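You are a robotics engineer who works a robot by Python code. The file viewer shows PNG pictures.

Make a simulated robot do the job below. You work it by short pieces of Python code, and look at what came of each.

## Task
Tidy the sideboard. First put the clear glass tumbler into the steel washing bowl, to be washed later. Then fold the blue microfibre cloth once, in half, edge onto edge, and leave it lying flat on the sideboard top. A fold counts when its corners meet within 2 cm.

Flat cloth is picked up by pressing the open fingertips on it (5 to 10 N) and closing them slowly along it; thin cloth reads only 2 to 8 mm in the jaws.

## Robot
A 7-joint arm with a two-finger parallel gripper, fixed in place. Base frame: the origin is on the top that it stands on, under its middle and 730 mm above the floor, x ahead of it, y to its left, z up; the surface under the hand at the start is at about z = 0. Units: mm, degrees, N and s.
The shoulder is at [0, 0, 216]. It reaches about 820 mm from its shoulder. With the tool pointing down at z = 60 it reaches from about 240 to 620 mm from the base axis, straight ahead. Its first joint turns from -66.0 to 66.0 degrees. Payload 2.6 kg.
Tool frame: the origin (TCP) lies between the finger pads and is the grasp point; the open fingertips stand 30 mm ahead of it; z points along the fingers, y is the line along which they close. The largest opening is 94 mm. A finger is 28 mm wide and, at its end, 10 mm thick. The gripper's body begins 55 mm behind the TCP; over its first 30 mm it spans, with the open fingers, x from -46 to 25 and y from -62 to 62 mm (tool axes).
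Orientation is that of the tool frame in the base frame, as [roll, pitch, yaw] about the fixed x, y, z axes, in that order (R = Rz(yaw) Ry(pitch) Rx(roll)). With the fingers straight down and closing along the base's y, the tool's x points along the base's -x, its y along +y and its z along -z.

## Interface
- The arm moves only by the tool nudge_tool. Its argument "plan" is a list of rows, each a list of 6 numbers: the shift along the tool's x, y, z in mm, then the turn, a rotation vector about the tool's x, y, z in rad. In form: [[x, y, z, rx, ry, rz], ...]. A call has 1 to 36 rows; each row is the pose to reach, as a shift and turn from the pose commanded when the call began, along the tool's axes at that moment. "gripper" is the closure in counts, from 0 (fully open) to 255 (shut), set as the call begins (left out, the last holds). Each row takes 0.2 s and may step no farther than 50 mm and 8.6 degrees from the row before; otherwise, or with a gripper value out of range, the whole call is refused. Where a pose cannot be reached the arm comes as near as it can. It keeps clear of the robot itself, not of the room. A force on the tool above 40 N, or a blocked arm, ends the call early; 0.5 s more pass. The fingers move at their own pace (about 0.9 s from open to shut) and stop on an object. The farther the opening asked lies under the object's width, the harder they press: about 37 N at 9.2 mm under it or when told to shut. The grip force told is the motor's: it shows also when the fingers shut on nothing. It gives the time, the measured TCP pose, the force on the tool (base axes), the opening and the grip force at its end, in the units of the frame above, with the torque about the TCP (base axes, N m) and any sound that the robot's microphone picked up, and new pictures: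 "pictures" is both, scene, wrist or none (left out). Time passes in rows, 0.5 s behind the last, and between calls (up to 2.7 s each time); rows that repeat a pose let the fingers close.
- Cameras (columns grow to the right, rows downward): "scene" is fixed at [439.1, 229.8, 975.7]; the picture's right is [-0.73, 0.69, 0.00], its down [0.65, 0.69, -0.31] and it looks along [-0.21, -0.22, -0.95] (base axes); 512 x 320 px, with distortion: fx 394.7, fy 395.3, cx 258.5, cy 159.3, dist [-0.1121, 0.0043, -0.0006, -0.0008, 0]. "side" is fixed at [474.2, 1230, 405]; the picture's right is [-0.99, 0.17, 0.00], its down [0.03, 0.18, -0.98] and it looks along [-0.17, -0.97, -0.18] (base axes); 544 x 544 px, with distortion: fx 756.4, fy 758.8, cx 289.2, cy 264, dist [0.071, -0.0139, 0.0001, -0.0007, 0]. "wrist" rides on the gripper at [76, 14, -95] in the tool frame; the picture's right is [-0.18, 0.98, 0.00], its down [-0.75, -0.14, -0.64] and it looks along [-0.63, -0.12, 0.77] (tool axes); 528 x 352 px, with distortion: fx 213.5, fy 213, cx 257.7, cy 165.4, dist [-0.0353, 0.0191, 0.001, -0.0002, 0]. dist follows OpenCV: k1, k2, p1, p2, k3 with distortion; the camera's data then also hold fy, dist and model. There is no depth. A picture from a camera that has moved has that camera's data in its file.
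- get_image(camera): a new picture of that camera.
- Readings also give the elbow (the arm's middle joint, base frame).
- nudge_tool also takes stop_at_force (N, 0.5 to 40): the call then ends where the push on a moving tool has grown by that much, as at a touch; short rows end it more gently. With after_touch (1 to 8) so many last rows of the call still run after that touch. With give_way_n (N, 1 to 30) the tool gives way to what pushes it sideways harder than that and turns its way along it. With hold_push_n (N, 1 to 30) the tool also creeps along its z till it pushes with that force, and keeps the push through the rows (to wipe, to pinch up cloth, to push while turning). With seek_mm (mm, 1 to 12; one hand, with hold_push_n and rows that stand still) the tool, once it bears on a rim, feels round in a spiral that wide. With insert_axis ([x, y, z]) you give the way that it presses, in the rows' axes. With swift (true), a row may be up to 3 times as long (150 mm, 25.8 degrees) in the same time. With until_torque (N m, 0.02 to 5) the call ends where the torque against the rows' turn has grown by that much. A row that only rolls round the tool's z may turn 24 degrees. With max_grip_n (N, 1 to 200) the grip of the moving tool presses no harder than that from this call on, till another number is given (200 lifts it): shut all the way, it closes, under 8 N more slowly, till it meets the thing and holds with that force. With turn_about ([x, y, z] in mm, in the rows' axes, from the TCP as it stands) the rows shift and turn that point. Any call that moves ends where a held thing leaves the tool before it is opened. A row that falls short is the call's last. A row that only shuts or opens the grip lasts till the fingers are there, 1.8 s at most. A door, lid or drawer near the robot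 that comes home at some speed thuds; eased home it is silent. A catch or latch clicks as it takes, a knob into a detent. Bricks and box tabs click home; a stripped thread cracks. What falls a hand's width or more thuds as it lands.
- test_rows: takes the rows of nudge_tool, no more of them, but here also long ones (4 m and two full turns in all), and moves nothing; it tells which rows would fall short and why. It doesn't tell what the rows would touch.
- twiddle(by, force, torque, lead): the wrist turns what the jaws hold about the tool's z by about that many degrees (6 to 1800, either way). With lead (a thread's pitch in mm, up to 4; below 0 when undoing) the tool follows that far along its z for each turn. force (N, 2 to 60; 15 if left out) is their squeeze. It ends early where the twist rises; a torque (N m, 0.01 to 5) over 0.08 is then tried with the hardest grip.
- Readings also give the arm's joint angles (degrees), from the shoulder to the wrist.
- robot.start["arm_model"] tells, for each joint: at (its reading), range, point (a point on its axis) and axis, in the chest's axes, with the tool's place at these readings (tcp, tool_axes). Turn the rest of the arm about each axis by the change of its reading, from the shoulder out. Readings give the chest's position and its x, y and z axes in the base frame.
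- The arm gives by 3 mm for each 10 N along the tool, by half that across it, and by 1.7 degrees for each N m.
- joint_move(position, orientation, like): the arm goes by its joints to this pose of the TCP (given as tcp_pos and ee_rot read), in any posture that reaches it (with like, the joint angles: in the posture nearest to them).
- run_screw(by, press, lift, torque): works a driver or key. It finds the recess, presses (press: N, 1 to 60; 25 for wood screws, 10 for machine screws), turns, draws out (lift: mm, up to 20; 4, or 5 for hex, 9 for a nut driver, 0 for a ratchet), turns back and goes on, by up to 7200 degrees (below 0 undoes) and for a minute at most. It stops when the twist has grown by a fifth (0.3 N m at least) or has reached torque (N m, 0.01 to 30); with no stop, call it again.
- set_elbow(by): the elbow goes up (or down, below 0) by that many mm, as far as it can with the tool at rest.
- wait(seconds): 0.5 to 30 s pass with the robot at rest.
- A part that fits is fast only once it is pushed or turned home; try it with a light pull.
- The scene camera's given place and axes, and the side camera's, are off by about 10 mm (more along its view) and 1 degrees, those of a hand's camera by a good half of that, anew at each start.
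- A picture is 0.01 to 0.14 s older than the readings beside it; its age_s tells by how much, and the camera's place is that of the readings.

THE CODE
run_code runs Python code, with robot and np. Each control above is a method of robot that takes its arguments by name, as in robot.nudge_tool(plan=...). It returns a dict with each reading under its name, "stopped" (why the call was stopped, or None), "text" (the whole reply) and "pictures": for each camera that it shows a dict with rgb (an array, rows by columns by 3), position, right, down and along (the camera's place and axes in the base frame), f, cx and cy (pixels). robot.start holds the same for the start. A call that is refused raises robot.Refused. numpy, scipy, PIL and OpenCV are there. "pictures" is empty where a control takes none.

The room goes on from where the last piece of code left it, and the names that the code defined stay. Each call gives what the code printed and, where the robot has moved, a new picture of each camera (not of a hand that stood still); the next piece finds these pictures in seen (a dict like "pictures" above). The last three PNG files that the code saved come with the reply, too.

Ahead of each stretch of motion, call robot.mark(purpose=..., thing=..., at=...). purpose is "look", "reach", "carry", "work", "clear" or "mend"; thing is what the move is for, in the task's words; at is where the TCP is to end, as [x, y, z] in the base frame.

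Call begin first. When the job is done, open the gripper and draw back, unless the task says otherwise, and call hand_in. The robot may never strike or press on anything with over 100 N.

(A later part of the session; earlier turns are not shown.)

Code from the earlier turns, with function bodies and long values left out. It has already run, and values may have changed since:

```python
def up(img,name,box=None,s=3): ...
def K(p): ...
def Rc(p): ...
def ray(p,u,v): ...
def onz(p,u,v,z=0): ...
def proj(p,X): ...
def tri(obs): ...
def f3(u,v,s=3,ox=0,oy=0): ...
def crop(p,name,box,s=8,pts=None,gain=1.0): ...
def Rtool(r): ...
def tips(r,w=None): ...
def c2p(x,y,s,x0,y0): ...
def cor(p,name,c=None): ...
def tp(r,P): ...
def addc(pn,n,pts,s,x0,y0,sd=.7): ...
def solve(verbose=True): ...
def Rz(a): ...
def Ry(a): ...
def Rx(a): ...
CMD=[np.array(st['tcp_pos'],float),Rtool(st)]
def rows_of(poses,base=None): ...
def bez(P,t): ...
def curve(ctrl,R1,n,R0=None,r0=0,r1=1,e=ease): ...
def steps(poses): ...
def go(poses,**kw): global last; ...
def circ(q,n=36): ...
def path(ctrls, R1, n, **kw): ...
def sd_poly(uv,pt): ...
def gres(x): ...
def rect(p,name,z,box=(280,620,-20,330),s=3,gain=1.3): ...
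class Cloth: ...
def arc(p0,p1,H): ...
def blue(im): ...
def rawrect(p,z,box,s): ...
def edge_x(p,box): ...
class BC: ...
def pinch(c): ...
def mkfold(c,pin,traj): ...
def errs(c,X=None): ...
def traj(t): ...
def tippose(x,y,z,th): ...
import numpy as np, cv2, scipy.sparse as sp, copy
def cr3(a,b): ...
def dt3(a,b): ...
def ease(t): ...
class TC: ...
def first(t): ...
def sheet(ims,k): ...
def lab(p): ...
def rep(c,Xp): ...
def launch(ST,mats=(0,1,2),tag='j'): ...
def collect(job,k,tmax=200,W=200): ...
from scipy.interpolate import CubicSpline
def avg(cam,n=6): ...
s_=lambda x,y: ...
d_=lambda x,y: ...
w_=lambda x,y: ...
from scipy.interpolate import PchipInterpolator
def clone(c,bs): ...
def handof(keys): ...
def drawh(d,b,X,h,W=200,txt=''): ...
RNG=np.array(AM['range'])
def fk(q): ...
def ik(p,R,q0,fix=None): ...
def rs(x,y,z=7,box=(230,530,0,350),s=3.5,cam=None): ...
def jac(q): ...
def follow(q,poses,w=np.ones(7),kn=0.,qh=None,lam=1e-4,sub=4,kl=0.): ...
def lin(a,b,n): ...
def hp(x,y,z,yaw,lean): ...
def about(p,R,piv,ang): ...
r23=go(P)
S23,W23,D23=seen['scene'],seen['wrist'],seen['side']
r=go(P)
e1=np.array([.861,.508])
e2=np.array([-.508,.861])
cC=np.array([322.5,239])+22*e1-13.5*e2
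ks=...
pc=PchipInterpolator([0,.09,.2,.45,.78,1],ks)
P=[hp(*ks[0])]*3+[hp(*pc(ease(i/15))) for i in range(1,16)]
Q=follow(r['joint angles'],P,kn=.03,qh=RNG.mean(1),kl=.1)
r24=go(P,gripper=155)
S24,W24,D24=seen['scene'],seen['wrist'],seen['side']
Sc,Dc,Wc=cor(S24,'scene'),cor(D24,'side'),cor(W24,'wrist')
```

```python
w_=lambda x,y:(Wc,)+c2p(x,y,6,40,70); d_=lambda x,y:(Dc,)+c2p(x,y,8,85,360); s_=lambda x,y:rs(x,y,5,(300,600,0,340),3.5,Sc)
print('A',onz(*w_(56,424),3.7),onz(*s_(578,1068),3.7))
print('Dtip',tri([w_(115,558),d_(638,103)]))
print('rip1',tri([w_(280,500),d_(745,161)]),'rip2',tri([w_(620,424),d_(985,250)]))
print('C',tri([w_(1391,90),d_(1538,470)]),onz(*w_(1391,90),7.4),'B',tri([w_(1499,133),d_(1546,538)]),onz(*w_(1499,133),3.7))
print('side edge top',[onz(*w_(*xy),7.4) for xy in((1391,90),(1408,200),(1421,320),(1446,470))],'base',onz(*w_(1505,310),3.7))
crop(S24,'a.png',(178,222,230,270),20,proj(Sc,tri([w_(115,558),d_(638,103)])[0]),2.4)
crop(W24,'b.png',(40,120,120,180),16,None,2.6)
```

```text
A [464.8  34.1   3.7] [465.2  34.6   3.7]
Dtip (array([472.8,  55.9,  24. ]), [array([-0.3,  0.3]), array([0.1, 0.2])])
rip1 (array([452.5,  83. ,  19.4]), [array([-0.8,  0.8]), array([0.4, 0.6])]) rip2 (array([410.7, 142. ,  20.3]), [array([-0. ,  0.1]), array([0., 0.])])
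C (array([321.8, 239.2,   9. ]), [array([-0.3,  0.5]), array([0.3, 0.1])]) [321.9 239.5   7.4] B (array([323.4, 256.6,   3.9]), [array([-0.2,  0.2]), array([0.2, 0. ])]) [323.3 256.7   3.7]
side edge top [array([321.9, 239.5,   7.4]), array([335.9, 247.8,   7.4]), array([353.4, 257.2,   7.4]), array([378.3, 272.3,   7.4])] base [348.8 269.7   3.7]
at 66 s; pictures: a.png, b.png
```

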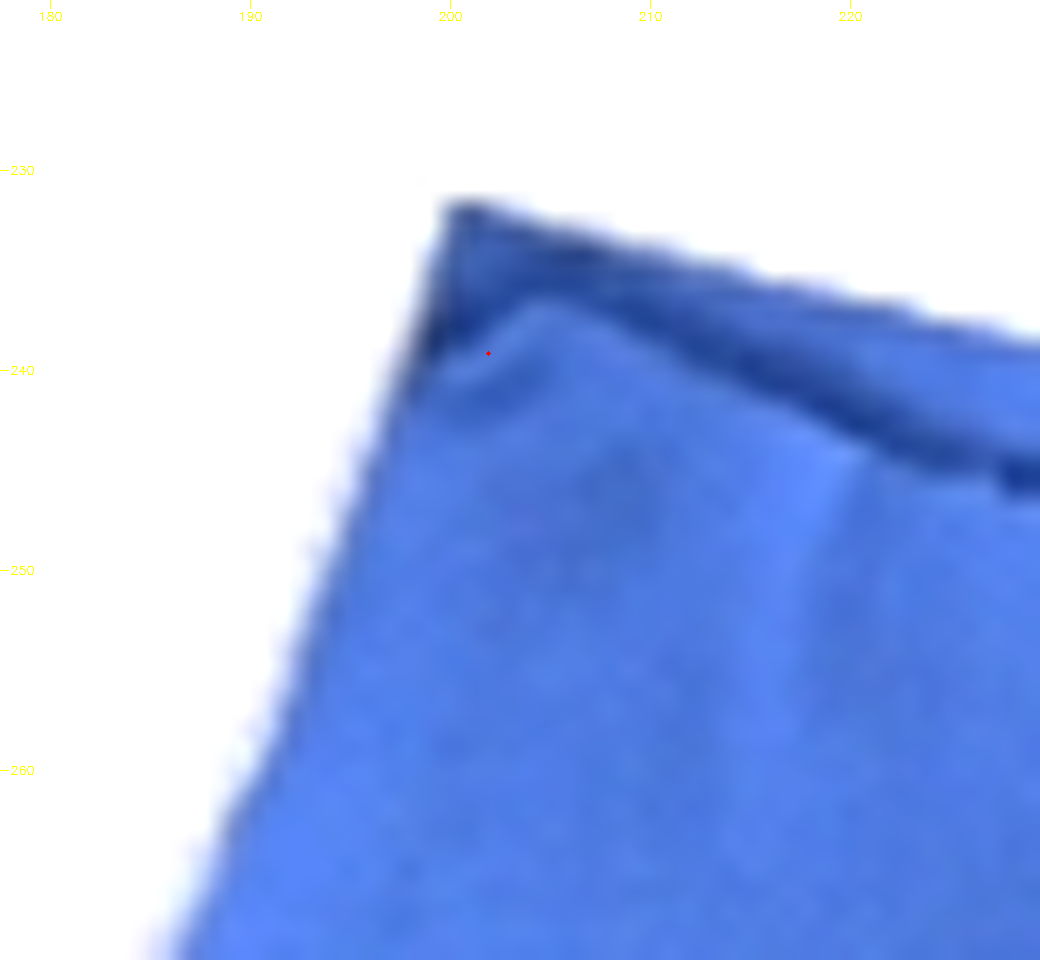

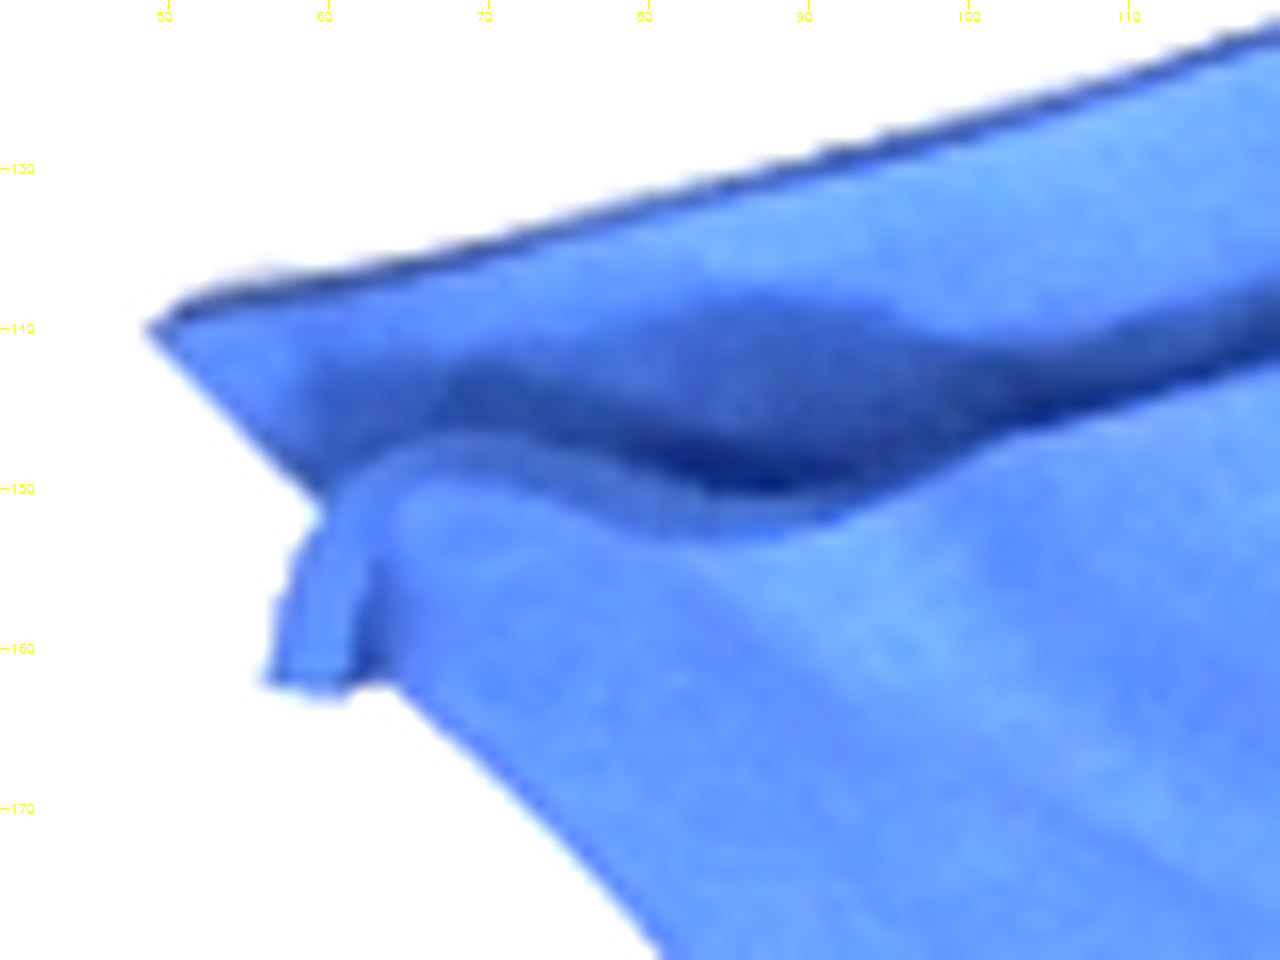

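```python
CMD[:]=[np.array(r24['tcp_pos'],float),Rtool(r24)]
t0_=CMD[0]+30*CMD[1][:,2]; print(t0_)
ks=np.array([[*t0_,120.5,-2.9],[410,175,62,100,-1.5],[468,105,46,80,0],[478,76,24,74,0]],float); pc=CubicSpline([0,.42,.83,1],ks,bc_type='natural')
P=[hp(*pc(ease(i/11))) for i in range(1,12)]
print(steps(P)); Q=follow(r24['joint angles'],P+[hp(470,49,9,74,0)],kn=.03,qh=RNG.mean(1),kl=.1); print([fk(q)[2][3][1].round() for q in Q],Q[-1])
robot.mark(purpose='mend',thing='blue microfibre cloth: press the bent-up corner flat',at=[470,49,37])
r=go(P,gripper=243)
print(np.array(r['tcp_pos'])+30*Rtool(r)[:,2])
```

```text
[348.5 240.7  61.2]
(np.float64(32.09449625397379), np.float64(7.099620728081442))
[np.float64(122.0), np.float64(119.0), np.float64(114.0), np.float64(109.0), np.float64(104.0), np.float64(97.0), np.float64(91.0), np.float64(84.0), np.float64(79.0), np.float64(75.0), np.float64(73.0), np.float64(61.0)] [-17.2  42.6 -15.8  91.3  -0.6  56.1  -3.2]
clock: 69.4
tcp_pos: [479.6, 74.4, 56.9]
ee_rot: [-179.8, -0.1, 164.1]
contact_force: [0.2, 0.1, -0.2]
moment: [0.02, 0.01, 0.04]
width: 6.9
grasp_force: 0.1
joint angles: [-24.3, 43.7, -22.5, 87.2, 2.3, 62.2, -5.0]
elbow: [215.1, 84.1, 424.7]
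joints allow a turn about the tool's z of: [260.0, -200.0]
chest position: [0.5, -0.3, 215.8]
chest axes: [[1.0, 0.0, 0.0], [0.0, 1.0, 0.0], [0.0, 0.0, 1.0]]
[479.5  74.3  26.9]
at 69 s; pictures: scene, wrist, side
```

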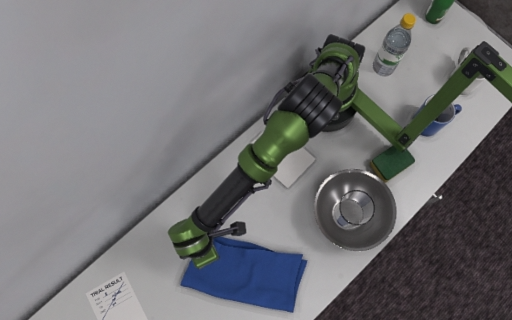

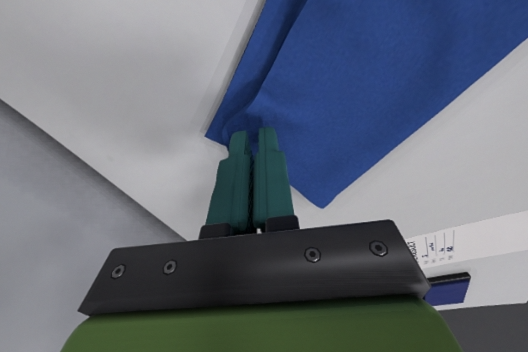

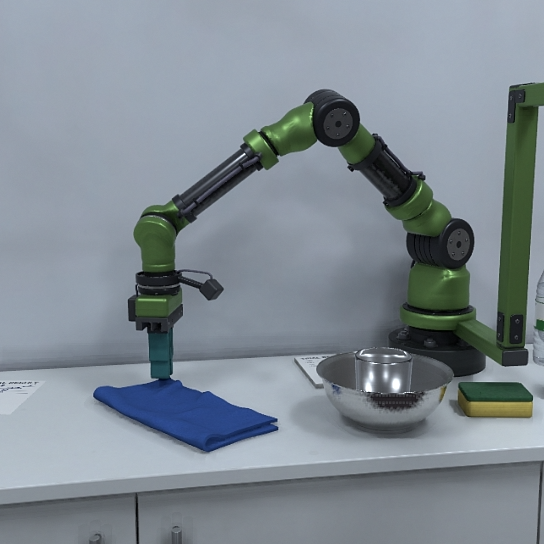

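```python
r25=r; S25,W25,D25=seen['scene'],seen['wrist'],seen['side']
Sc,Dc,Wc=cor(S25,'scene'),cor(D25,'side'),cor(W25,'wrist')
X=np.array([[472.8,55.9,24],[465,34.3,3.7],[452.5,83,19.4]])
crop(W25,'a.png',(190,70,300,180),10,proj(Wc,X),2.6)
crop(D25,'b.png',(130,350,220,410),14,proj(Dc,X),1.9)
```

```text
at 69 s; pictures: a.png, b.png
```

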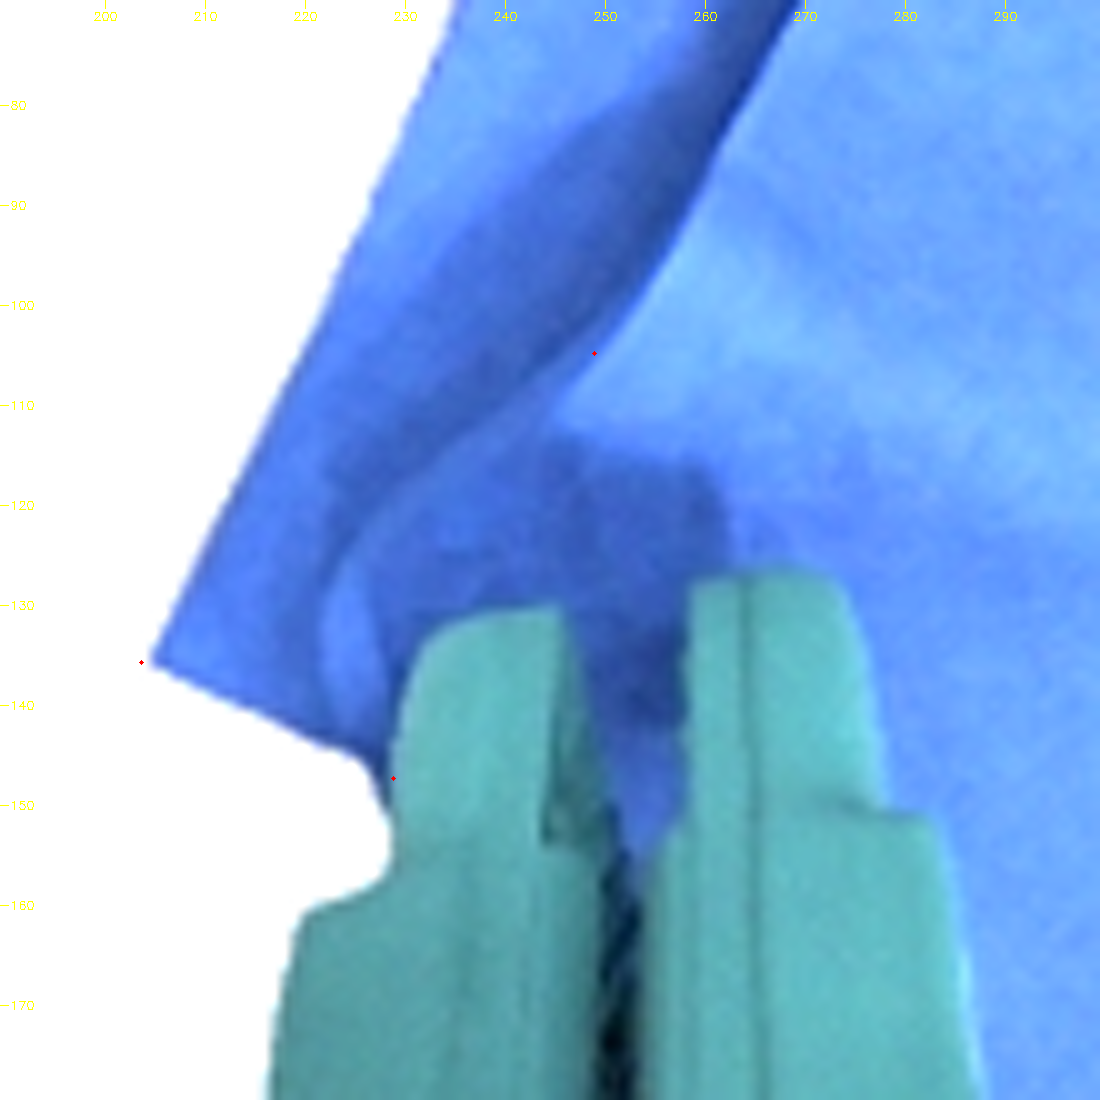

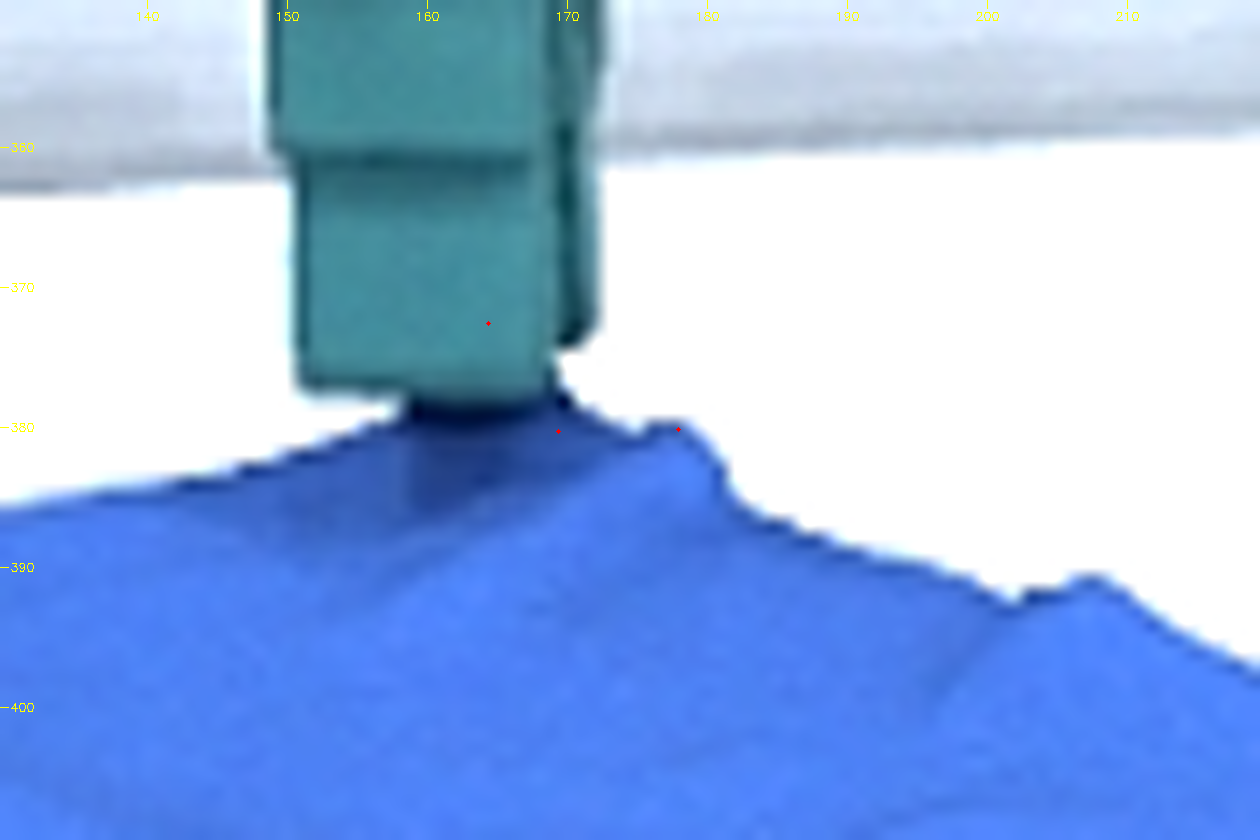

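```python
CMD[:]=[np.array(r25['tcp_pos'],float),Rtool(r25)]
ks=np.array([[479.5,74.3,26.9],[478.8,72.3,19.5],[477,66,16.5],[474,57,13],[471.5,49,9.3]]); sd=np.r_[0,np.cumsum(np.linalg.norm(np.diff(ks,axis=0),axis=1))]; pc=PchipInterpolator(sd,ks)
P=[hp(*pc(sd[-1]*ease(i/7)),74,0) for i in range(1,8)]
r=go(P)
r26=go([P[-1]]*6,hold_push_n=5)
```

```text
clock: 71.4
tcp_pos: [469.9, 50.1, 37.5]
ee_rot: [179.8, 0.2, 164.1]
contact_force: [0.5, -0.9, 1.8]
moment: [-0.01, -0.06, 0.02]
width: 3.9
grasp_force: 0.1
joint angles: [-21.2, 43.5, -21.5, 91.5, 4.8, 56.8, -7.4]
elbow: [219.7, 74.6, 422.6]
joints allow a turn about the tool's z of: [260.0, -200.0]
chest position: [0.5, -0.3, 215.8]
chest axes: [[1.0, 0.0, 0.0], [0.0, 1.0, 0.0], [0.0, 0.0, 1.0]]
clock: 72.8
tcp_pos: [470.9, 50.6, 36.2]
ee_rot: [179.8, 0.2, 164.1]
contact_force: [-1.2, 0.5, 4.7]
mean force: [-0.37, 0.41, 3.38]
moment: [0.03, 0.02, -0.01]
width: 3.9
grasp_force: 0.1
joint angles: [-21.2, 43.7, -21.4, 91.4, 5.0, 56.5, -7.3]
elbow: [221.1, 76.2, 422.6]
joints allow a turn about the tool's z of: [260.0, -200.0]
chest position: [0.5, -0.3, 215.8]
chest axes: [[1.0, 0.0, 0.0001], [0.0, 1.0, 0.0], [-0.0001, 0.0, 1.0]]
at 73 s; pictures: scene, wrist, side
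```

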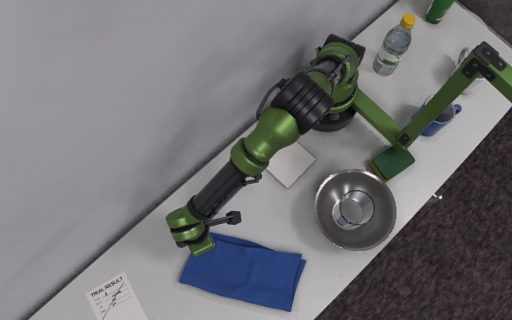

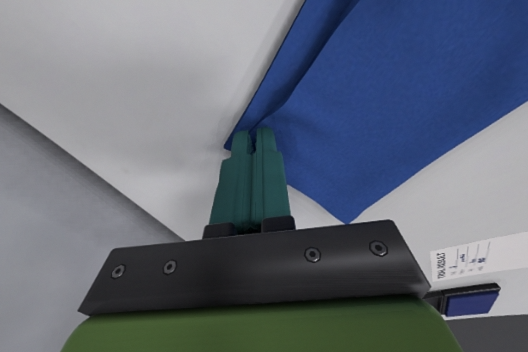

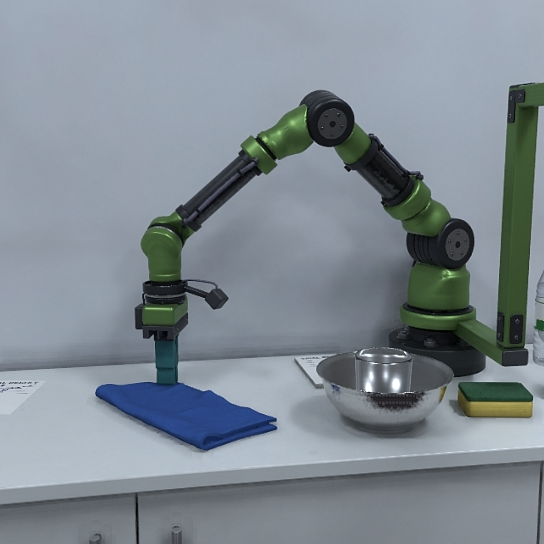

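```python
S26,W26,D26=seen['scene'],seen['wrist'],seen['side']
Sc,Dc,Wc=cor(S26,'scene'),cor(D26,'side'),cor(W26,'wrist')
crop(W26,'a.png',(200,60,370,230),7,None,2.6)
crop(D26,'b.png',(85,360,290,460),8,None,1.8)
print(onz(Wc,223.5,147.5,3.7))
```

```text
[462.7  26.8   3.7]
at 73 s; pictures: a.png, b.png
```

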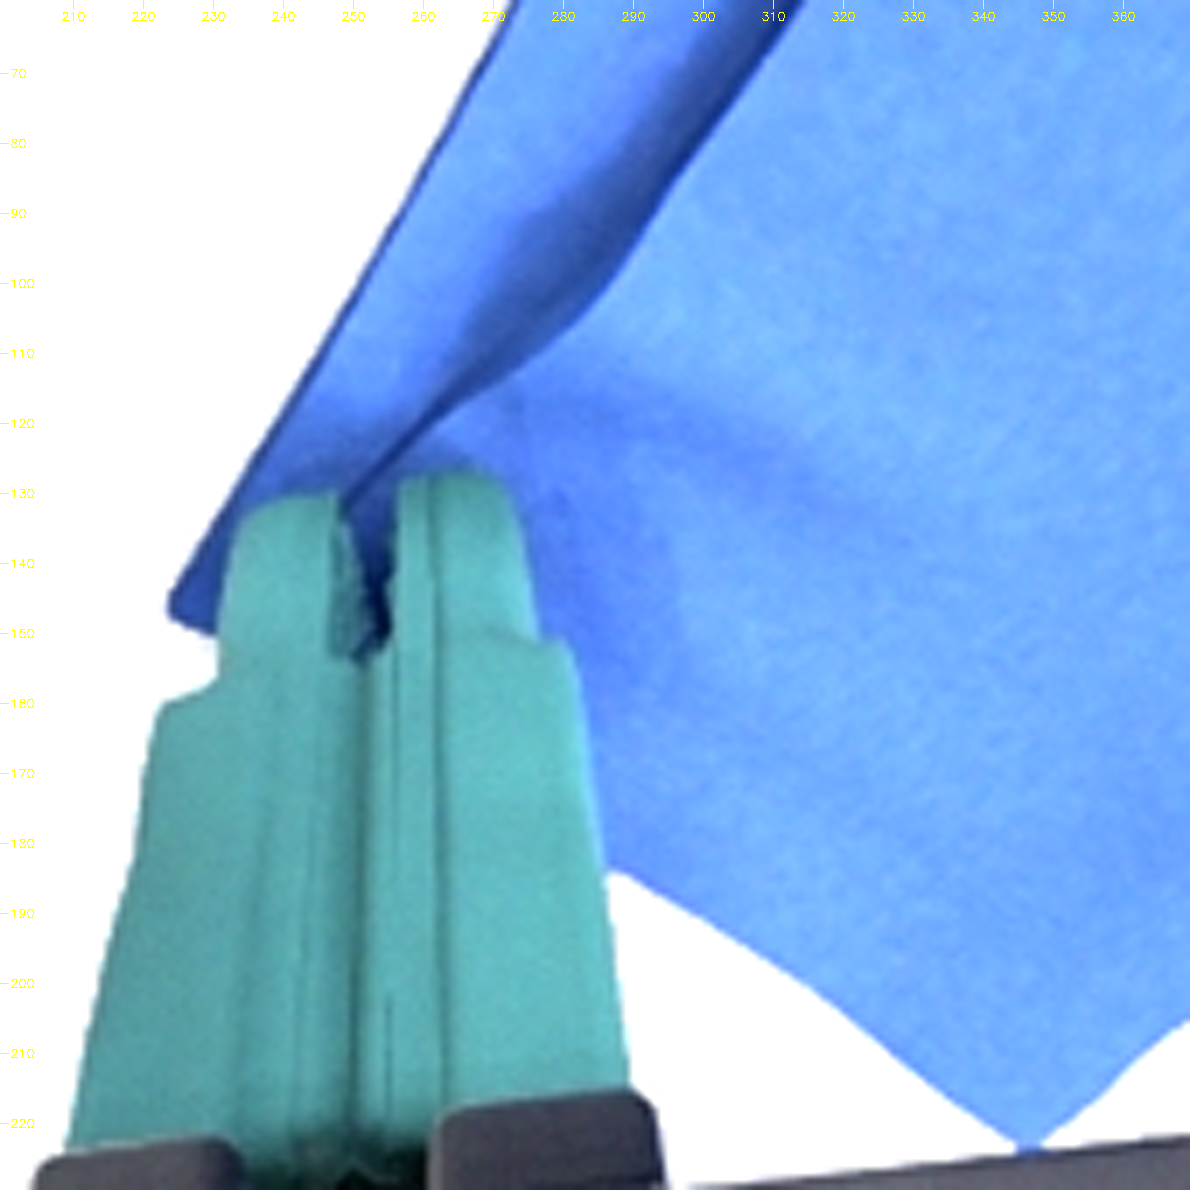

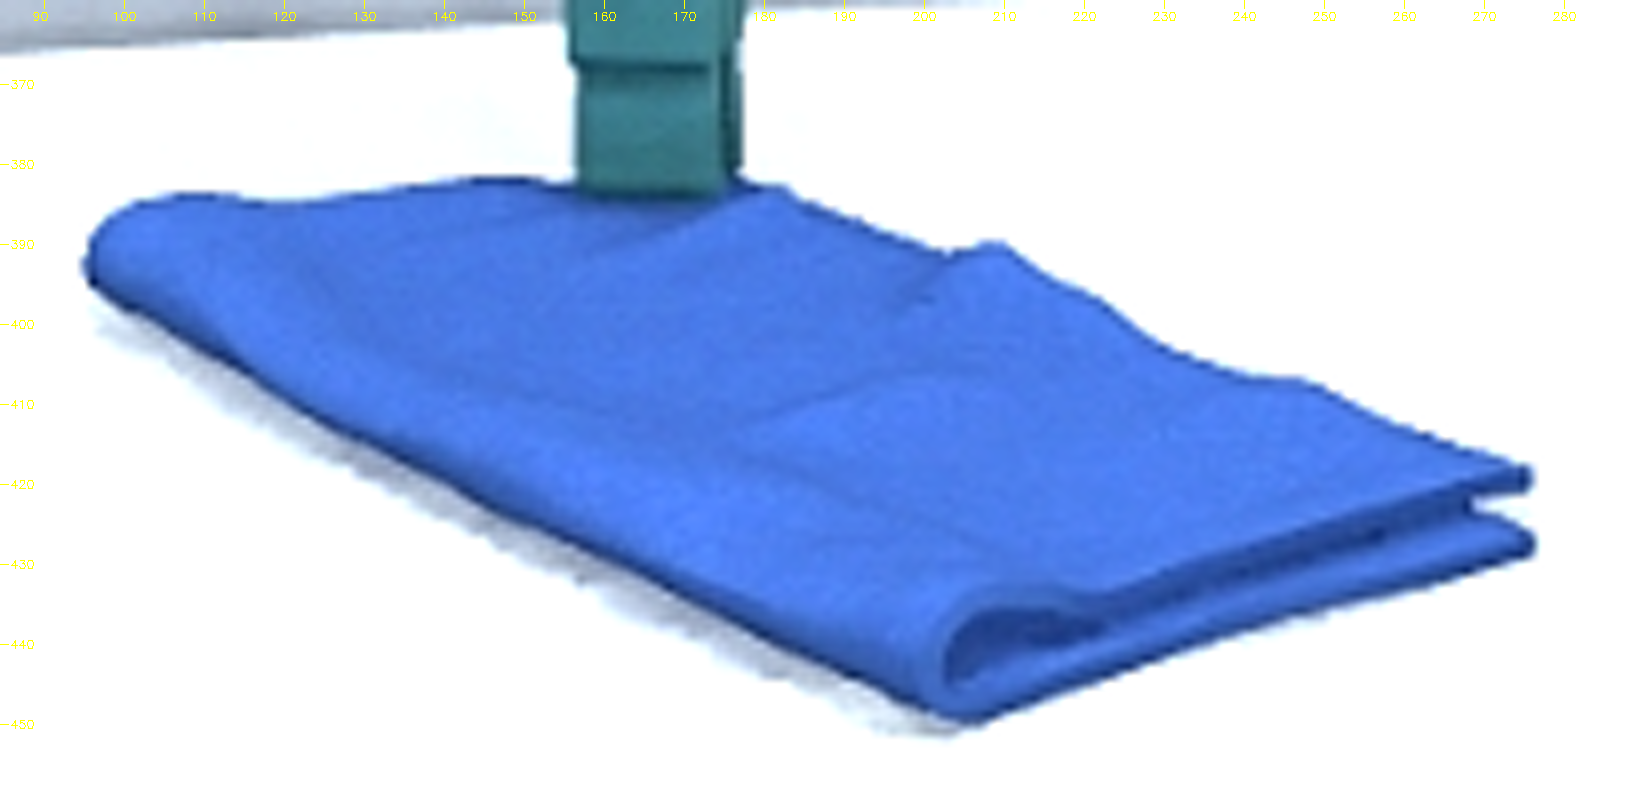

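```python
p0,R0=CMD[0].copy(),CMD[1].copy()
P=[(p0,R0)]*5+[(p0+np.array([0,0,38])*ease(i/4)+np.array([0,14,0])*ease(i/4)**2,R0) for i in range(1,5)]
robot.mark(purpose='clear',thing='blue microfibre cloth',at=list(map(float,P[-1][0])))
r27=go(P)
```

```text
clock: 75.0
tcp_pos: [469.3, 62.4, 71.4]
ee_rot: [179.9, 0.2, 164.1]
contact_force: [-0.2, 0.2, 0.6]
moment: [0.01, 0.0, 0.01]
width: 3.9
grasp_force: 0.0
joint angles: [-23.5, 40.0, -22.6, 90.5, 1.5, 61.9, -6.2]
elbow: [206.7, 77.5, 434.9]
joints allow a turn about the tool's z of: [260.0, -200.0]
chest position: [0.5, -0.3, 215.8]
chest axes: [[1.0, 0.0, 0.0], [0.0, 1.0, 0.0], [0.0, 0.0, 1.0]]
at 75 s; pictures: scene, wrist, side
```

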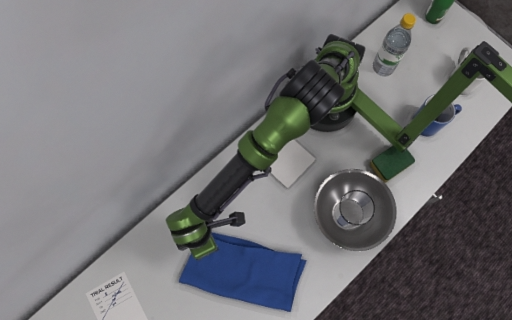

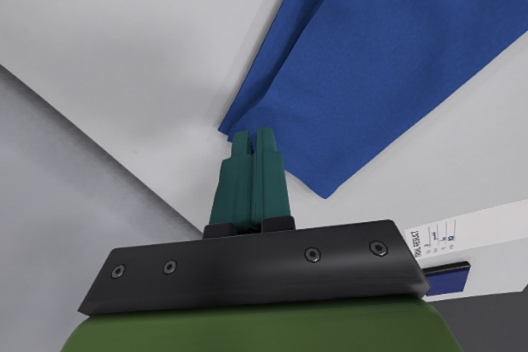

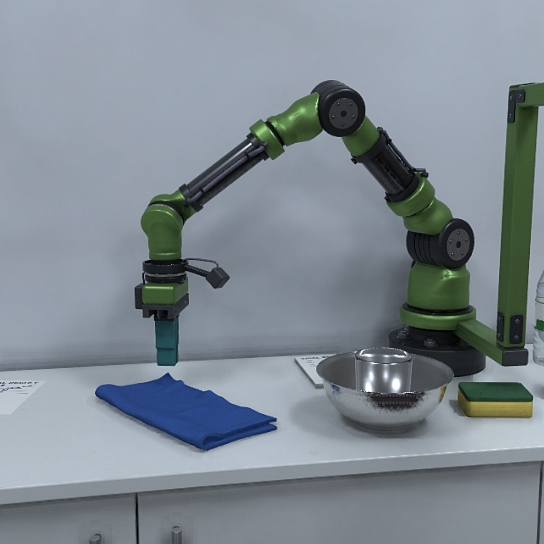

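```python
S27=robot.get_image(camera='scene')['pictures']['scene']
D27=robot.get_image(camera='side')['pictures']['side']
W27=robot.get_image(camera='wrist')['pictures']['wrist']
import inspect
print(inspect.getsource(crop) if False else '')
from PIL import Image
Image.fromarray(W27['rgb']).resize((1584,1056),Image.LANCZOS).save('a.png')
Image.fromarray(D27['rgb']).resize((1088,1088),Image.LANCZOS).save('b.png')
Image.fromarray(S27['rgb']).resize((1536,960),Image.LANCZOS).save('c.png')
```

```text
at 75 s; pictures: a.png, b.png, c.png
```

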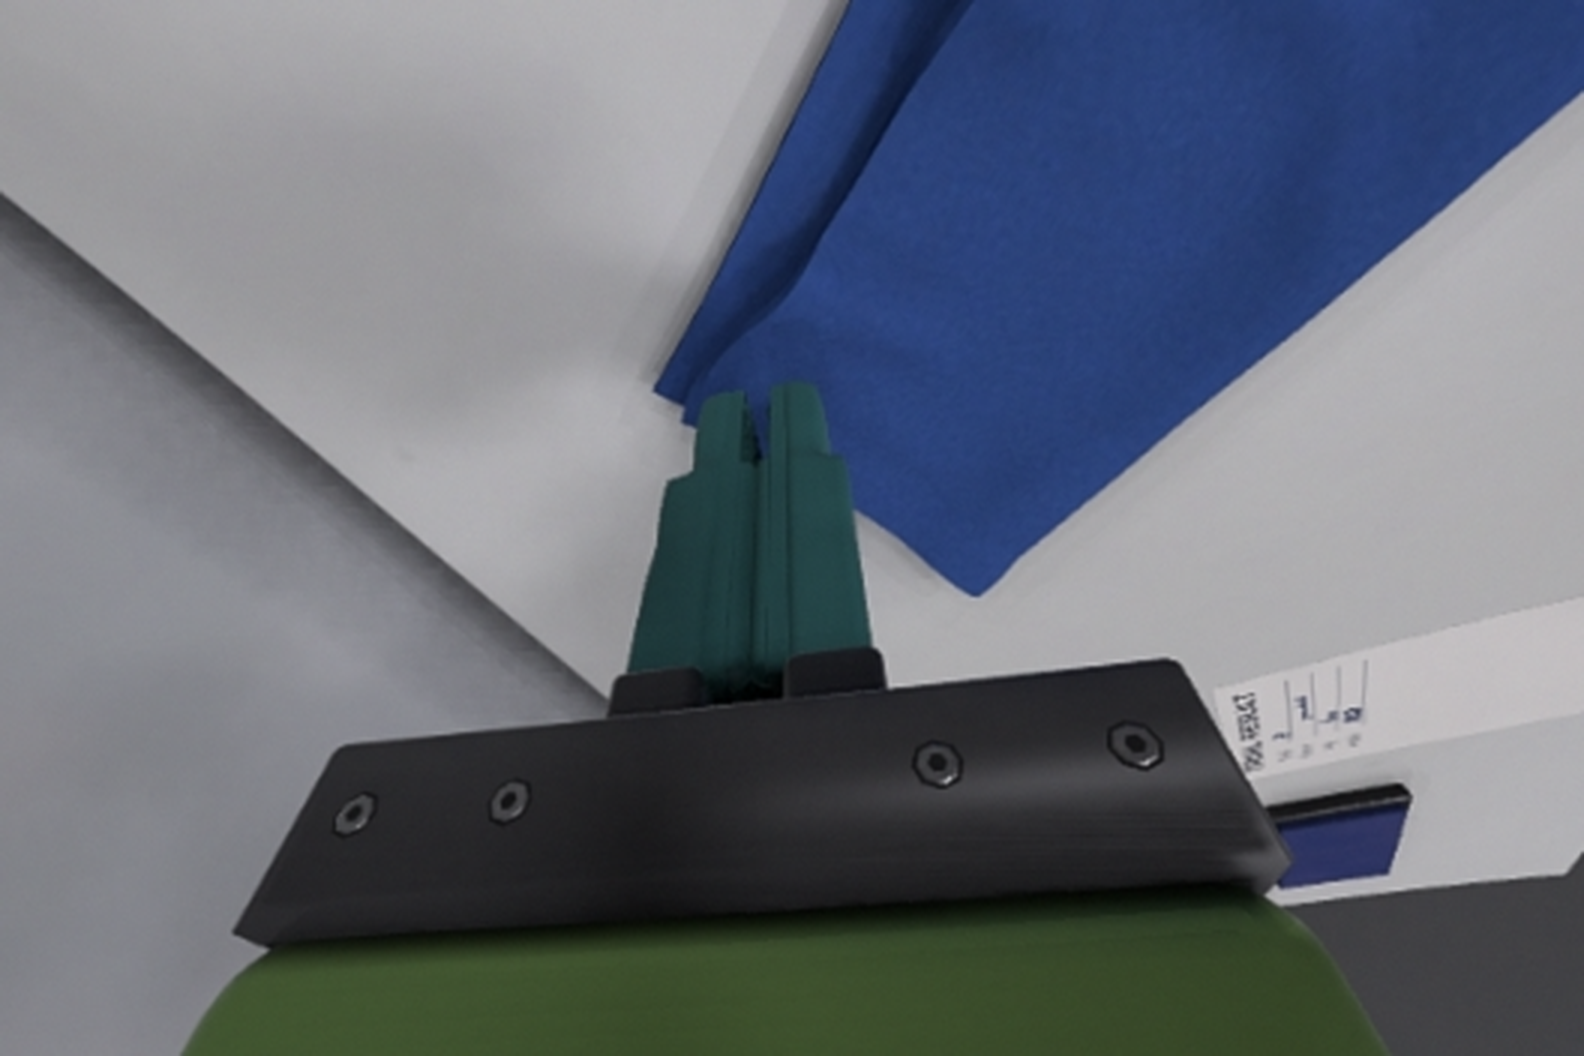

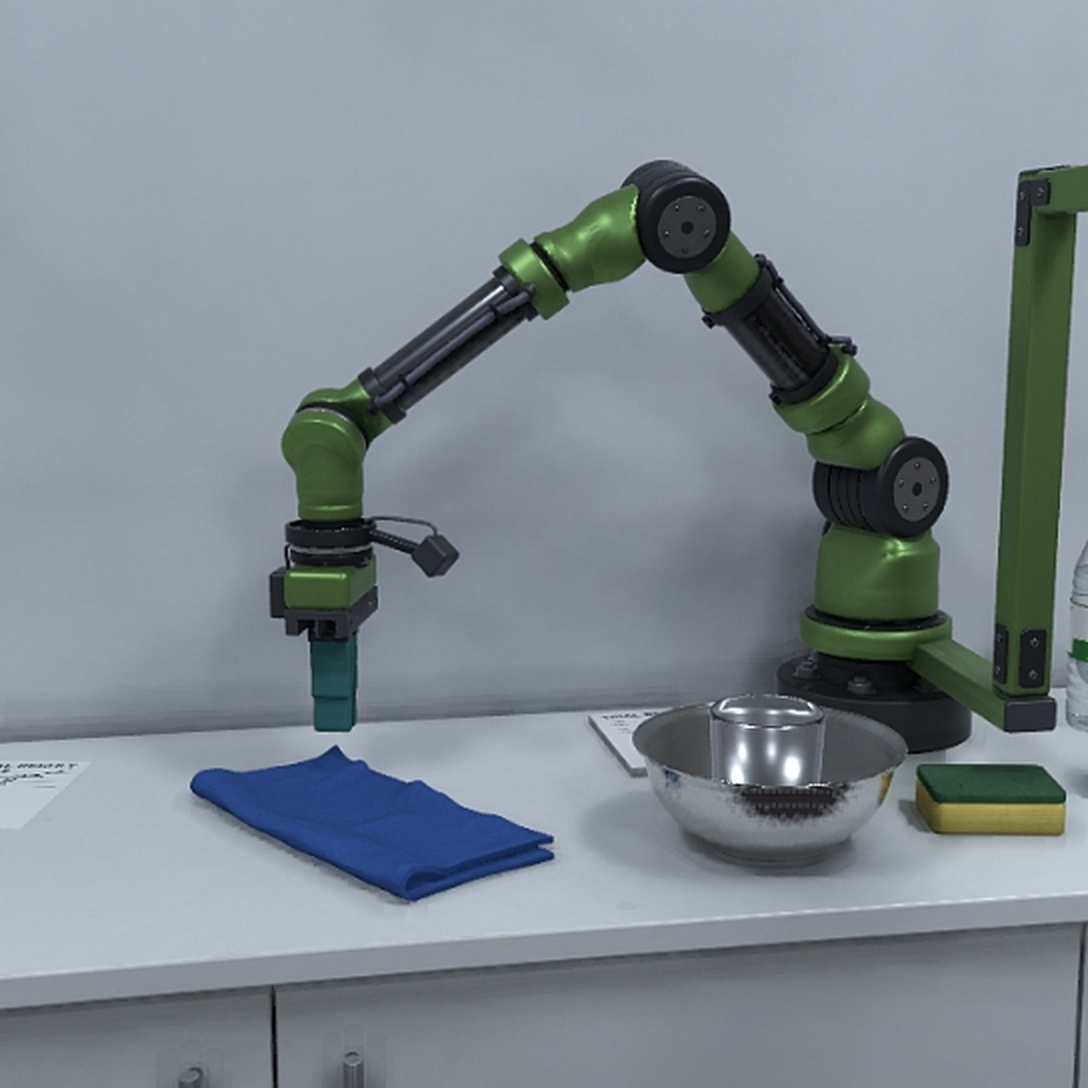

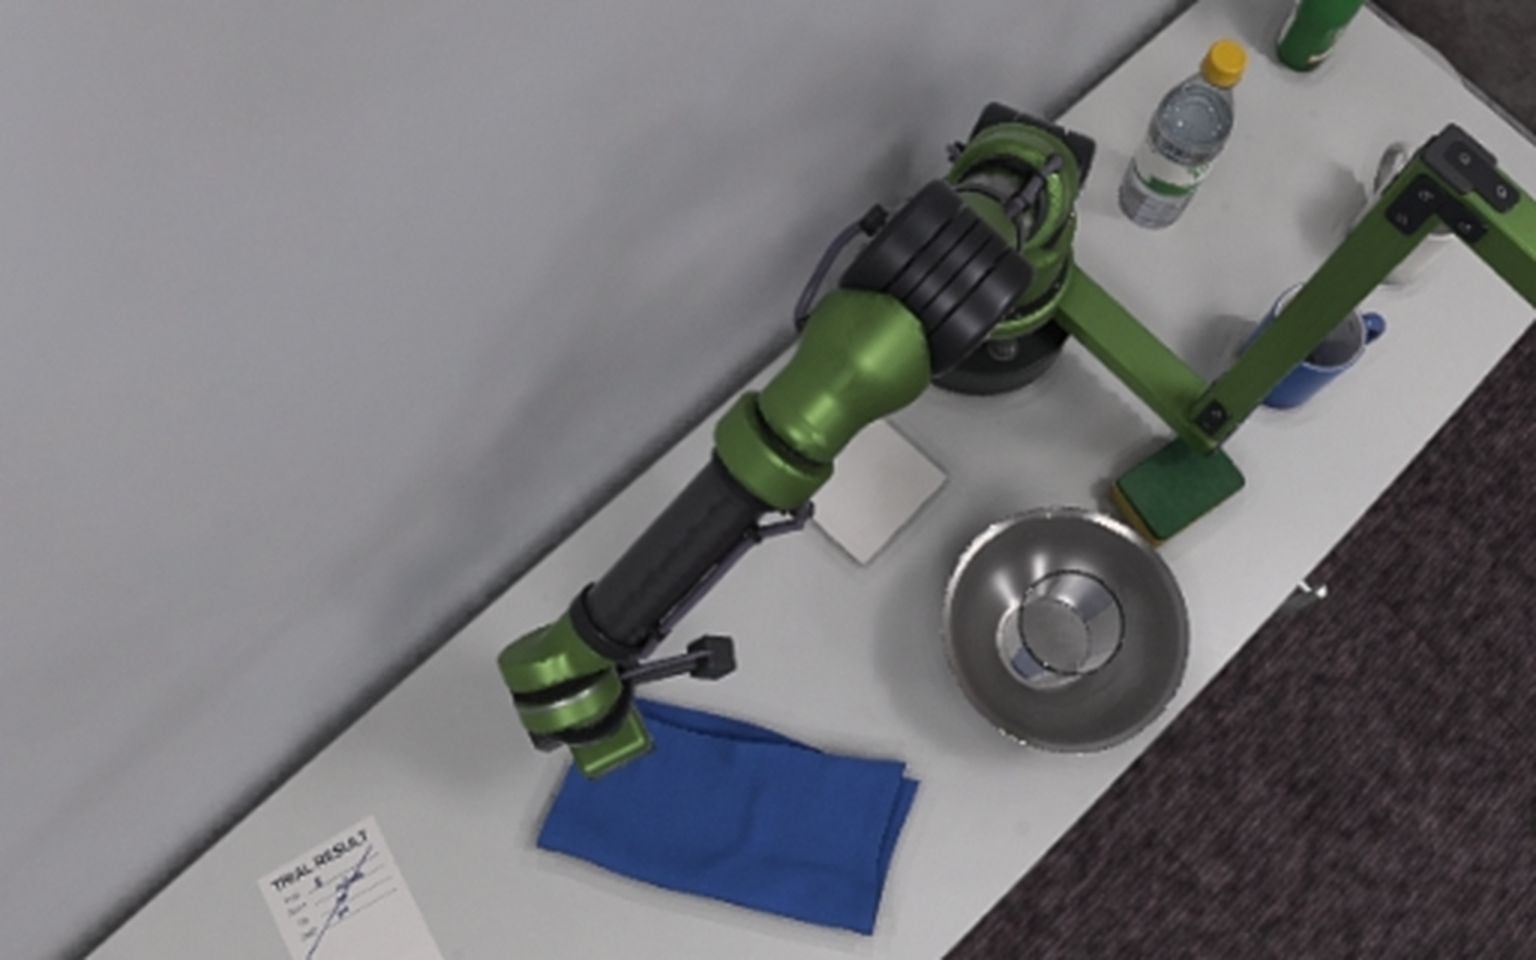

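```python
crop(W27,'a.png',(205,100,265,160),16,None,2.0)
crop(D27,'b.png',(140,360,200,400),20,None,1.8)
crop(S27,'c.png',(280,240,320,280),24,None,1.6)
```

```text
at 75 s; pictures: a.png, b.png, c.png
```

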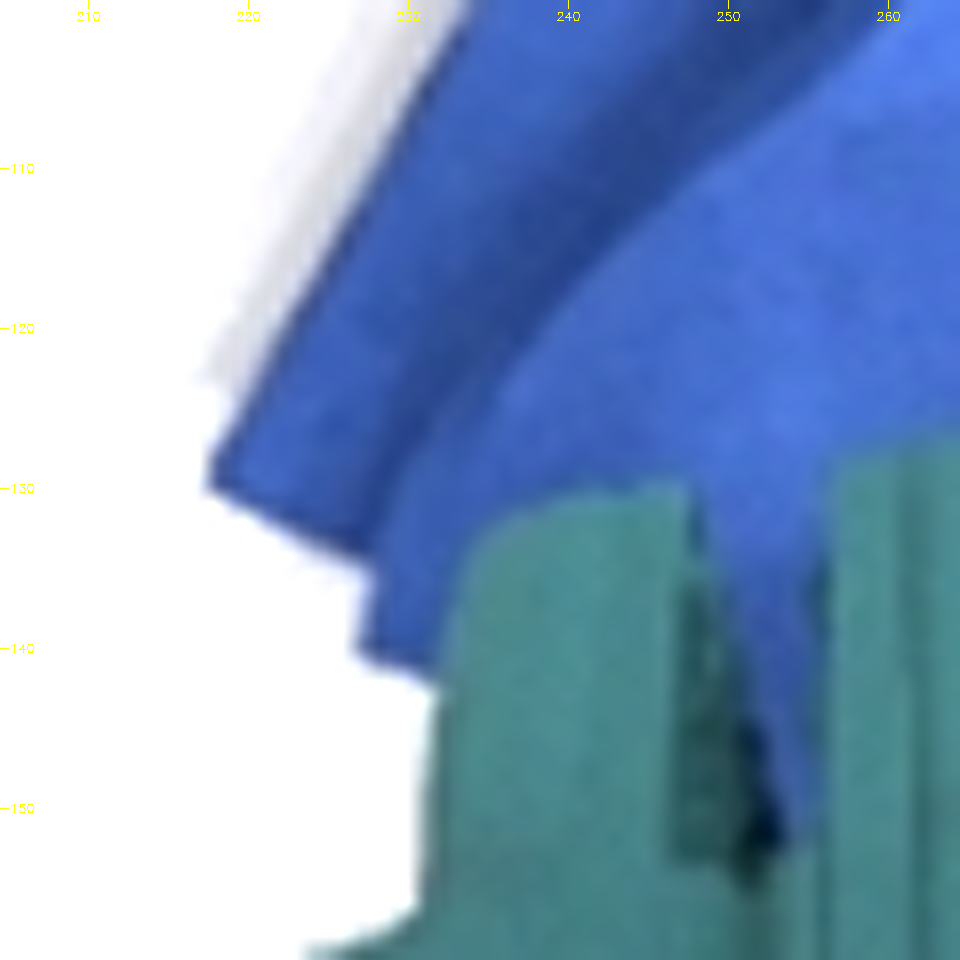

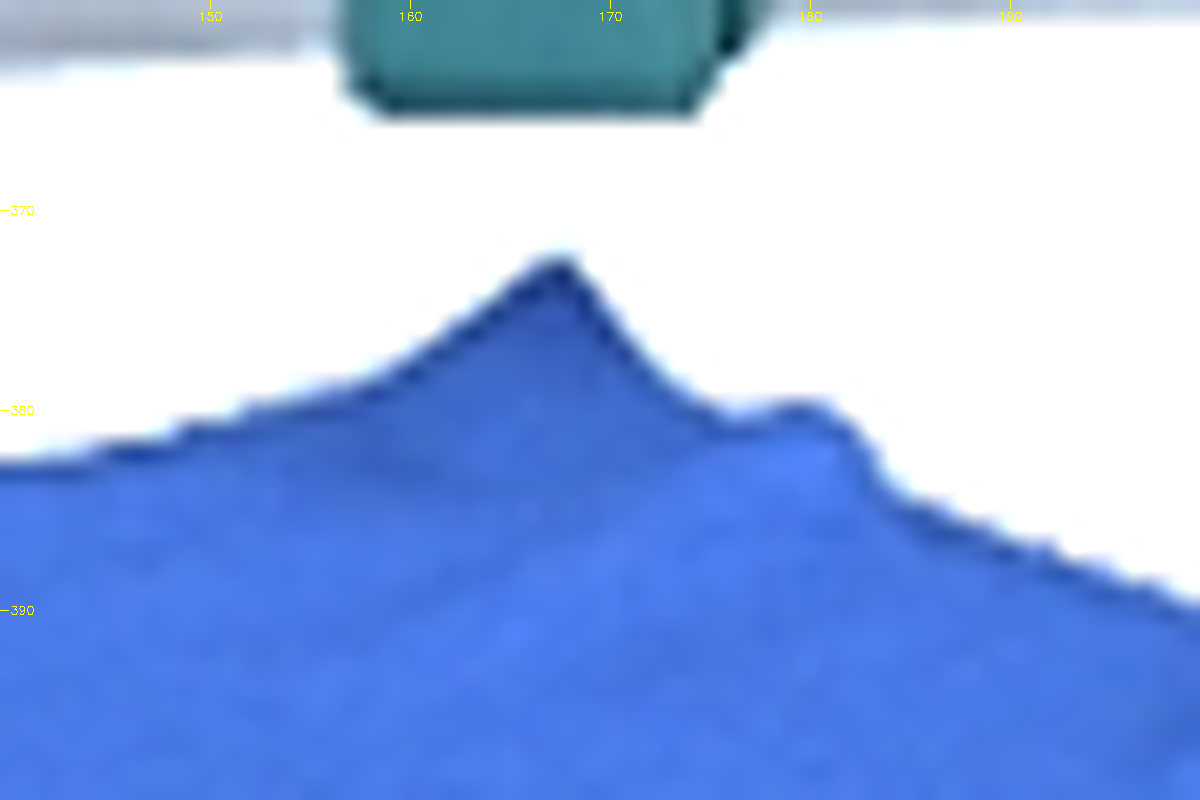

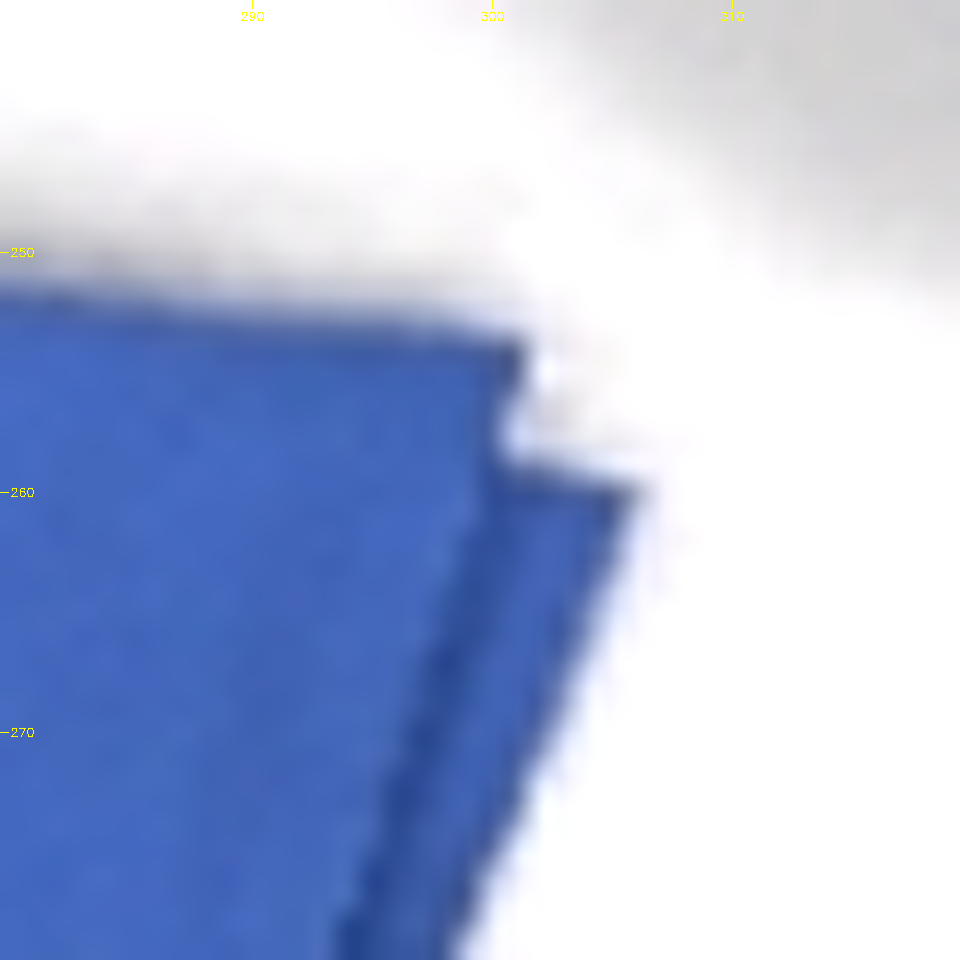

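```python
cw=cor(W27,'wrist'); cd=cor(D27,'side'); cs=cor(S27,'scene')
Dw=c2p(353,658,16,205,100); Aw=c2p(205,488,16,205,100)
Dd=c2p(563,255,20,140,360)
print(tri([(cw,*Dw),(cd,*Dd)]))
print('A',onz(cw,*Aw,3.7),onz(cw,*Aw,2))
for z in (8,12,16,20): print(z,onz(cw,*Dw,z),onz(cd,*Dd,z))
Cs=c2p(530,338,24,280,240); Bs=c2p(650,485,24,280,240)
print('C',onz(cs,*Cs,8),onz(cs,*Cs,12),'B',onz(cs,*Bs,3.7))
crop(D27,'b.png',(240,400,290,440),20,None,1.8)
rect(cs,'c.png',5,box=(280,620,0,340),s=3,gain=1.6)
```

```text
(array([467.5,  34.8,  17.5]), [array([-0. , -0.1]), array([-0.1, -0. ])])
A [461.5  27.2   3.7] [462.2  26.4   2. ]
8 [472.4  30.5   8. ] [467.1   5.6   8. ]
12 [470.4  32.3  12. ] [467.3  17.9  12. ]
16 [468.4  34.   16. ] [467.4  30.2  16. ]
20 [466.4  35.8  20. ] [467.5  42.6  20. ]
C [323.3 237.8   8. ] [323.8 237.8  12. ] B [324.2 256.1   3.7]
at 75 s; pictures: b.png, c.png
```

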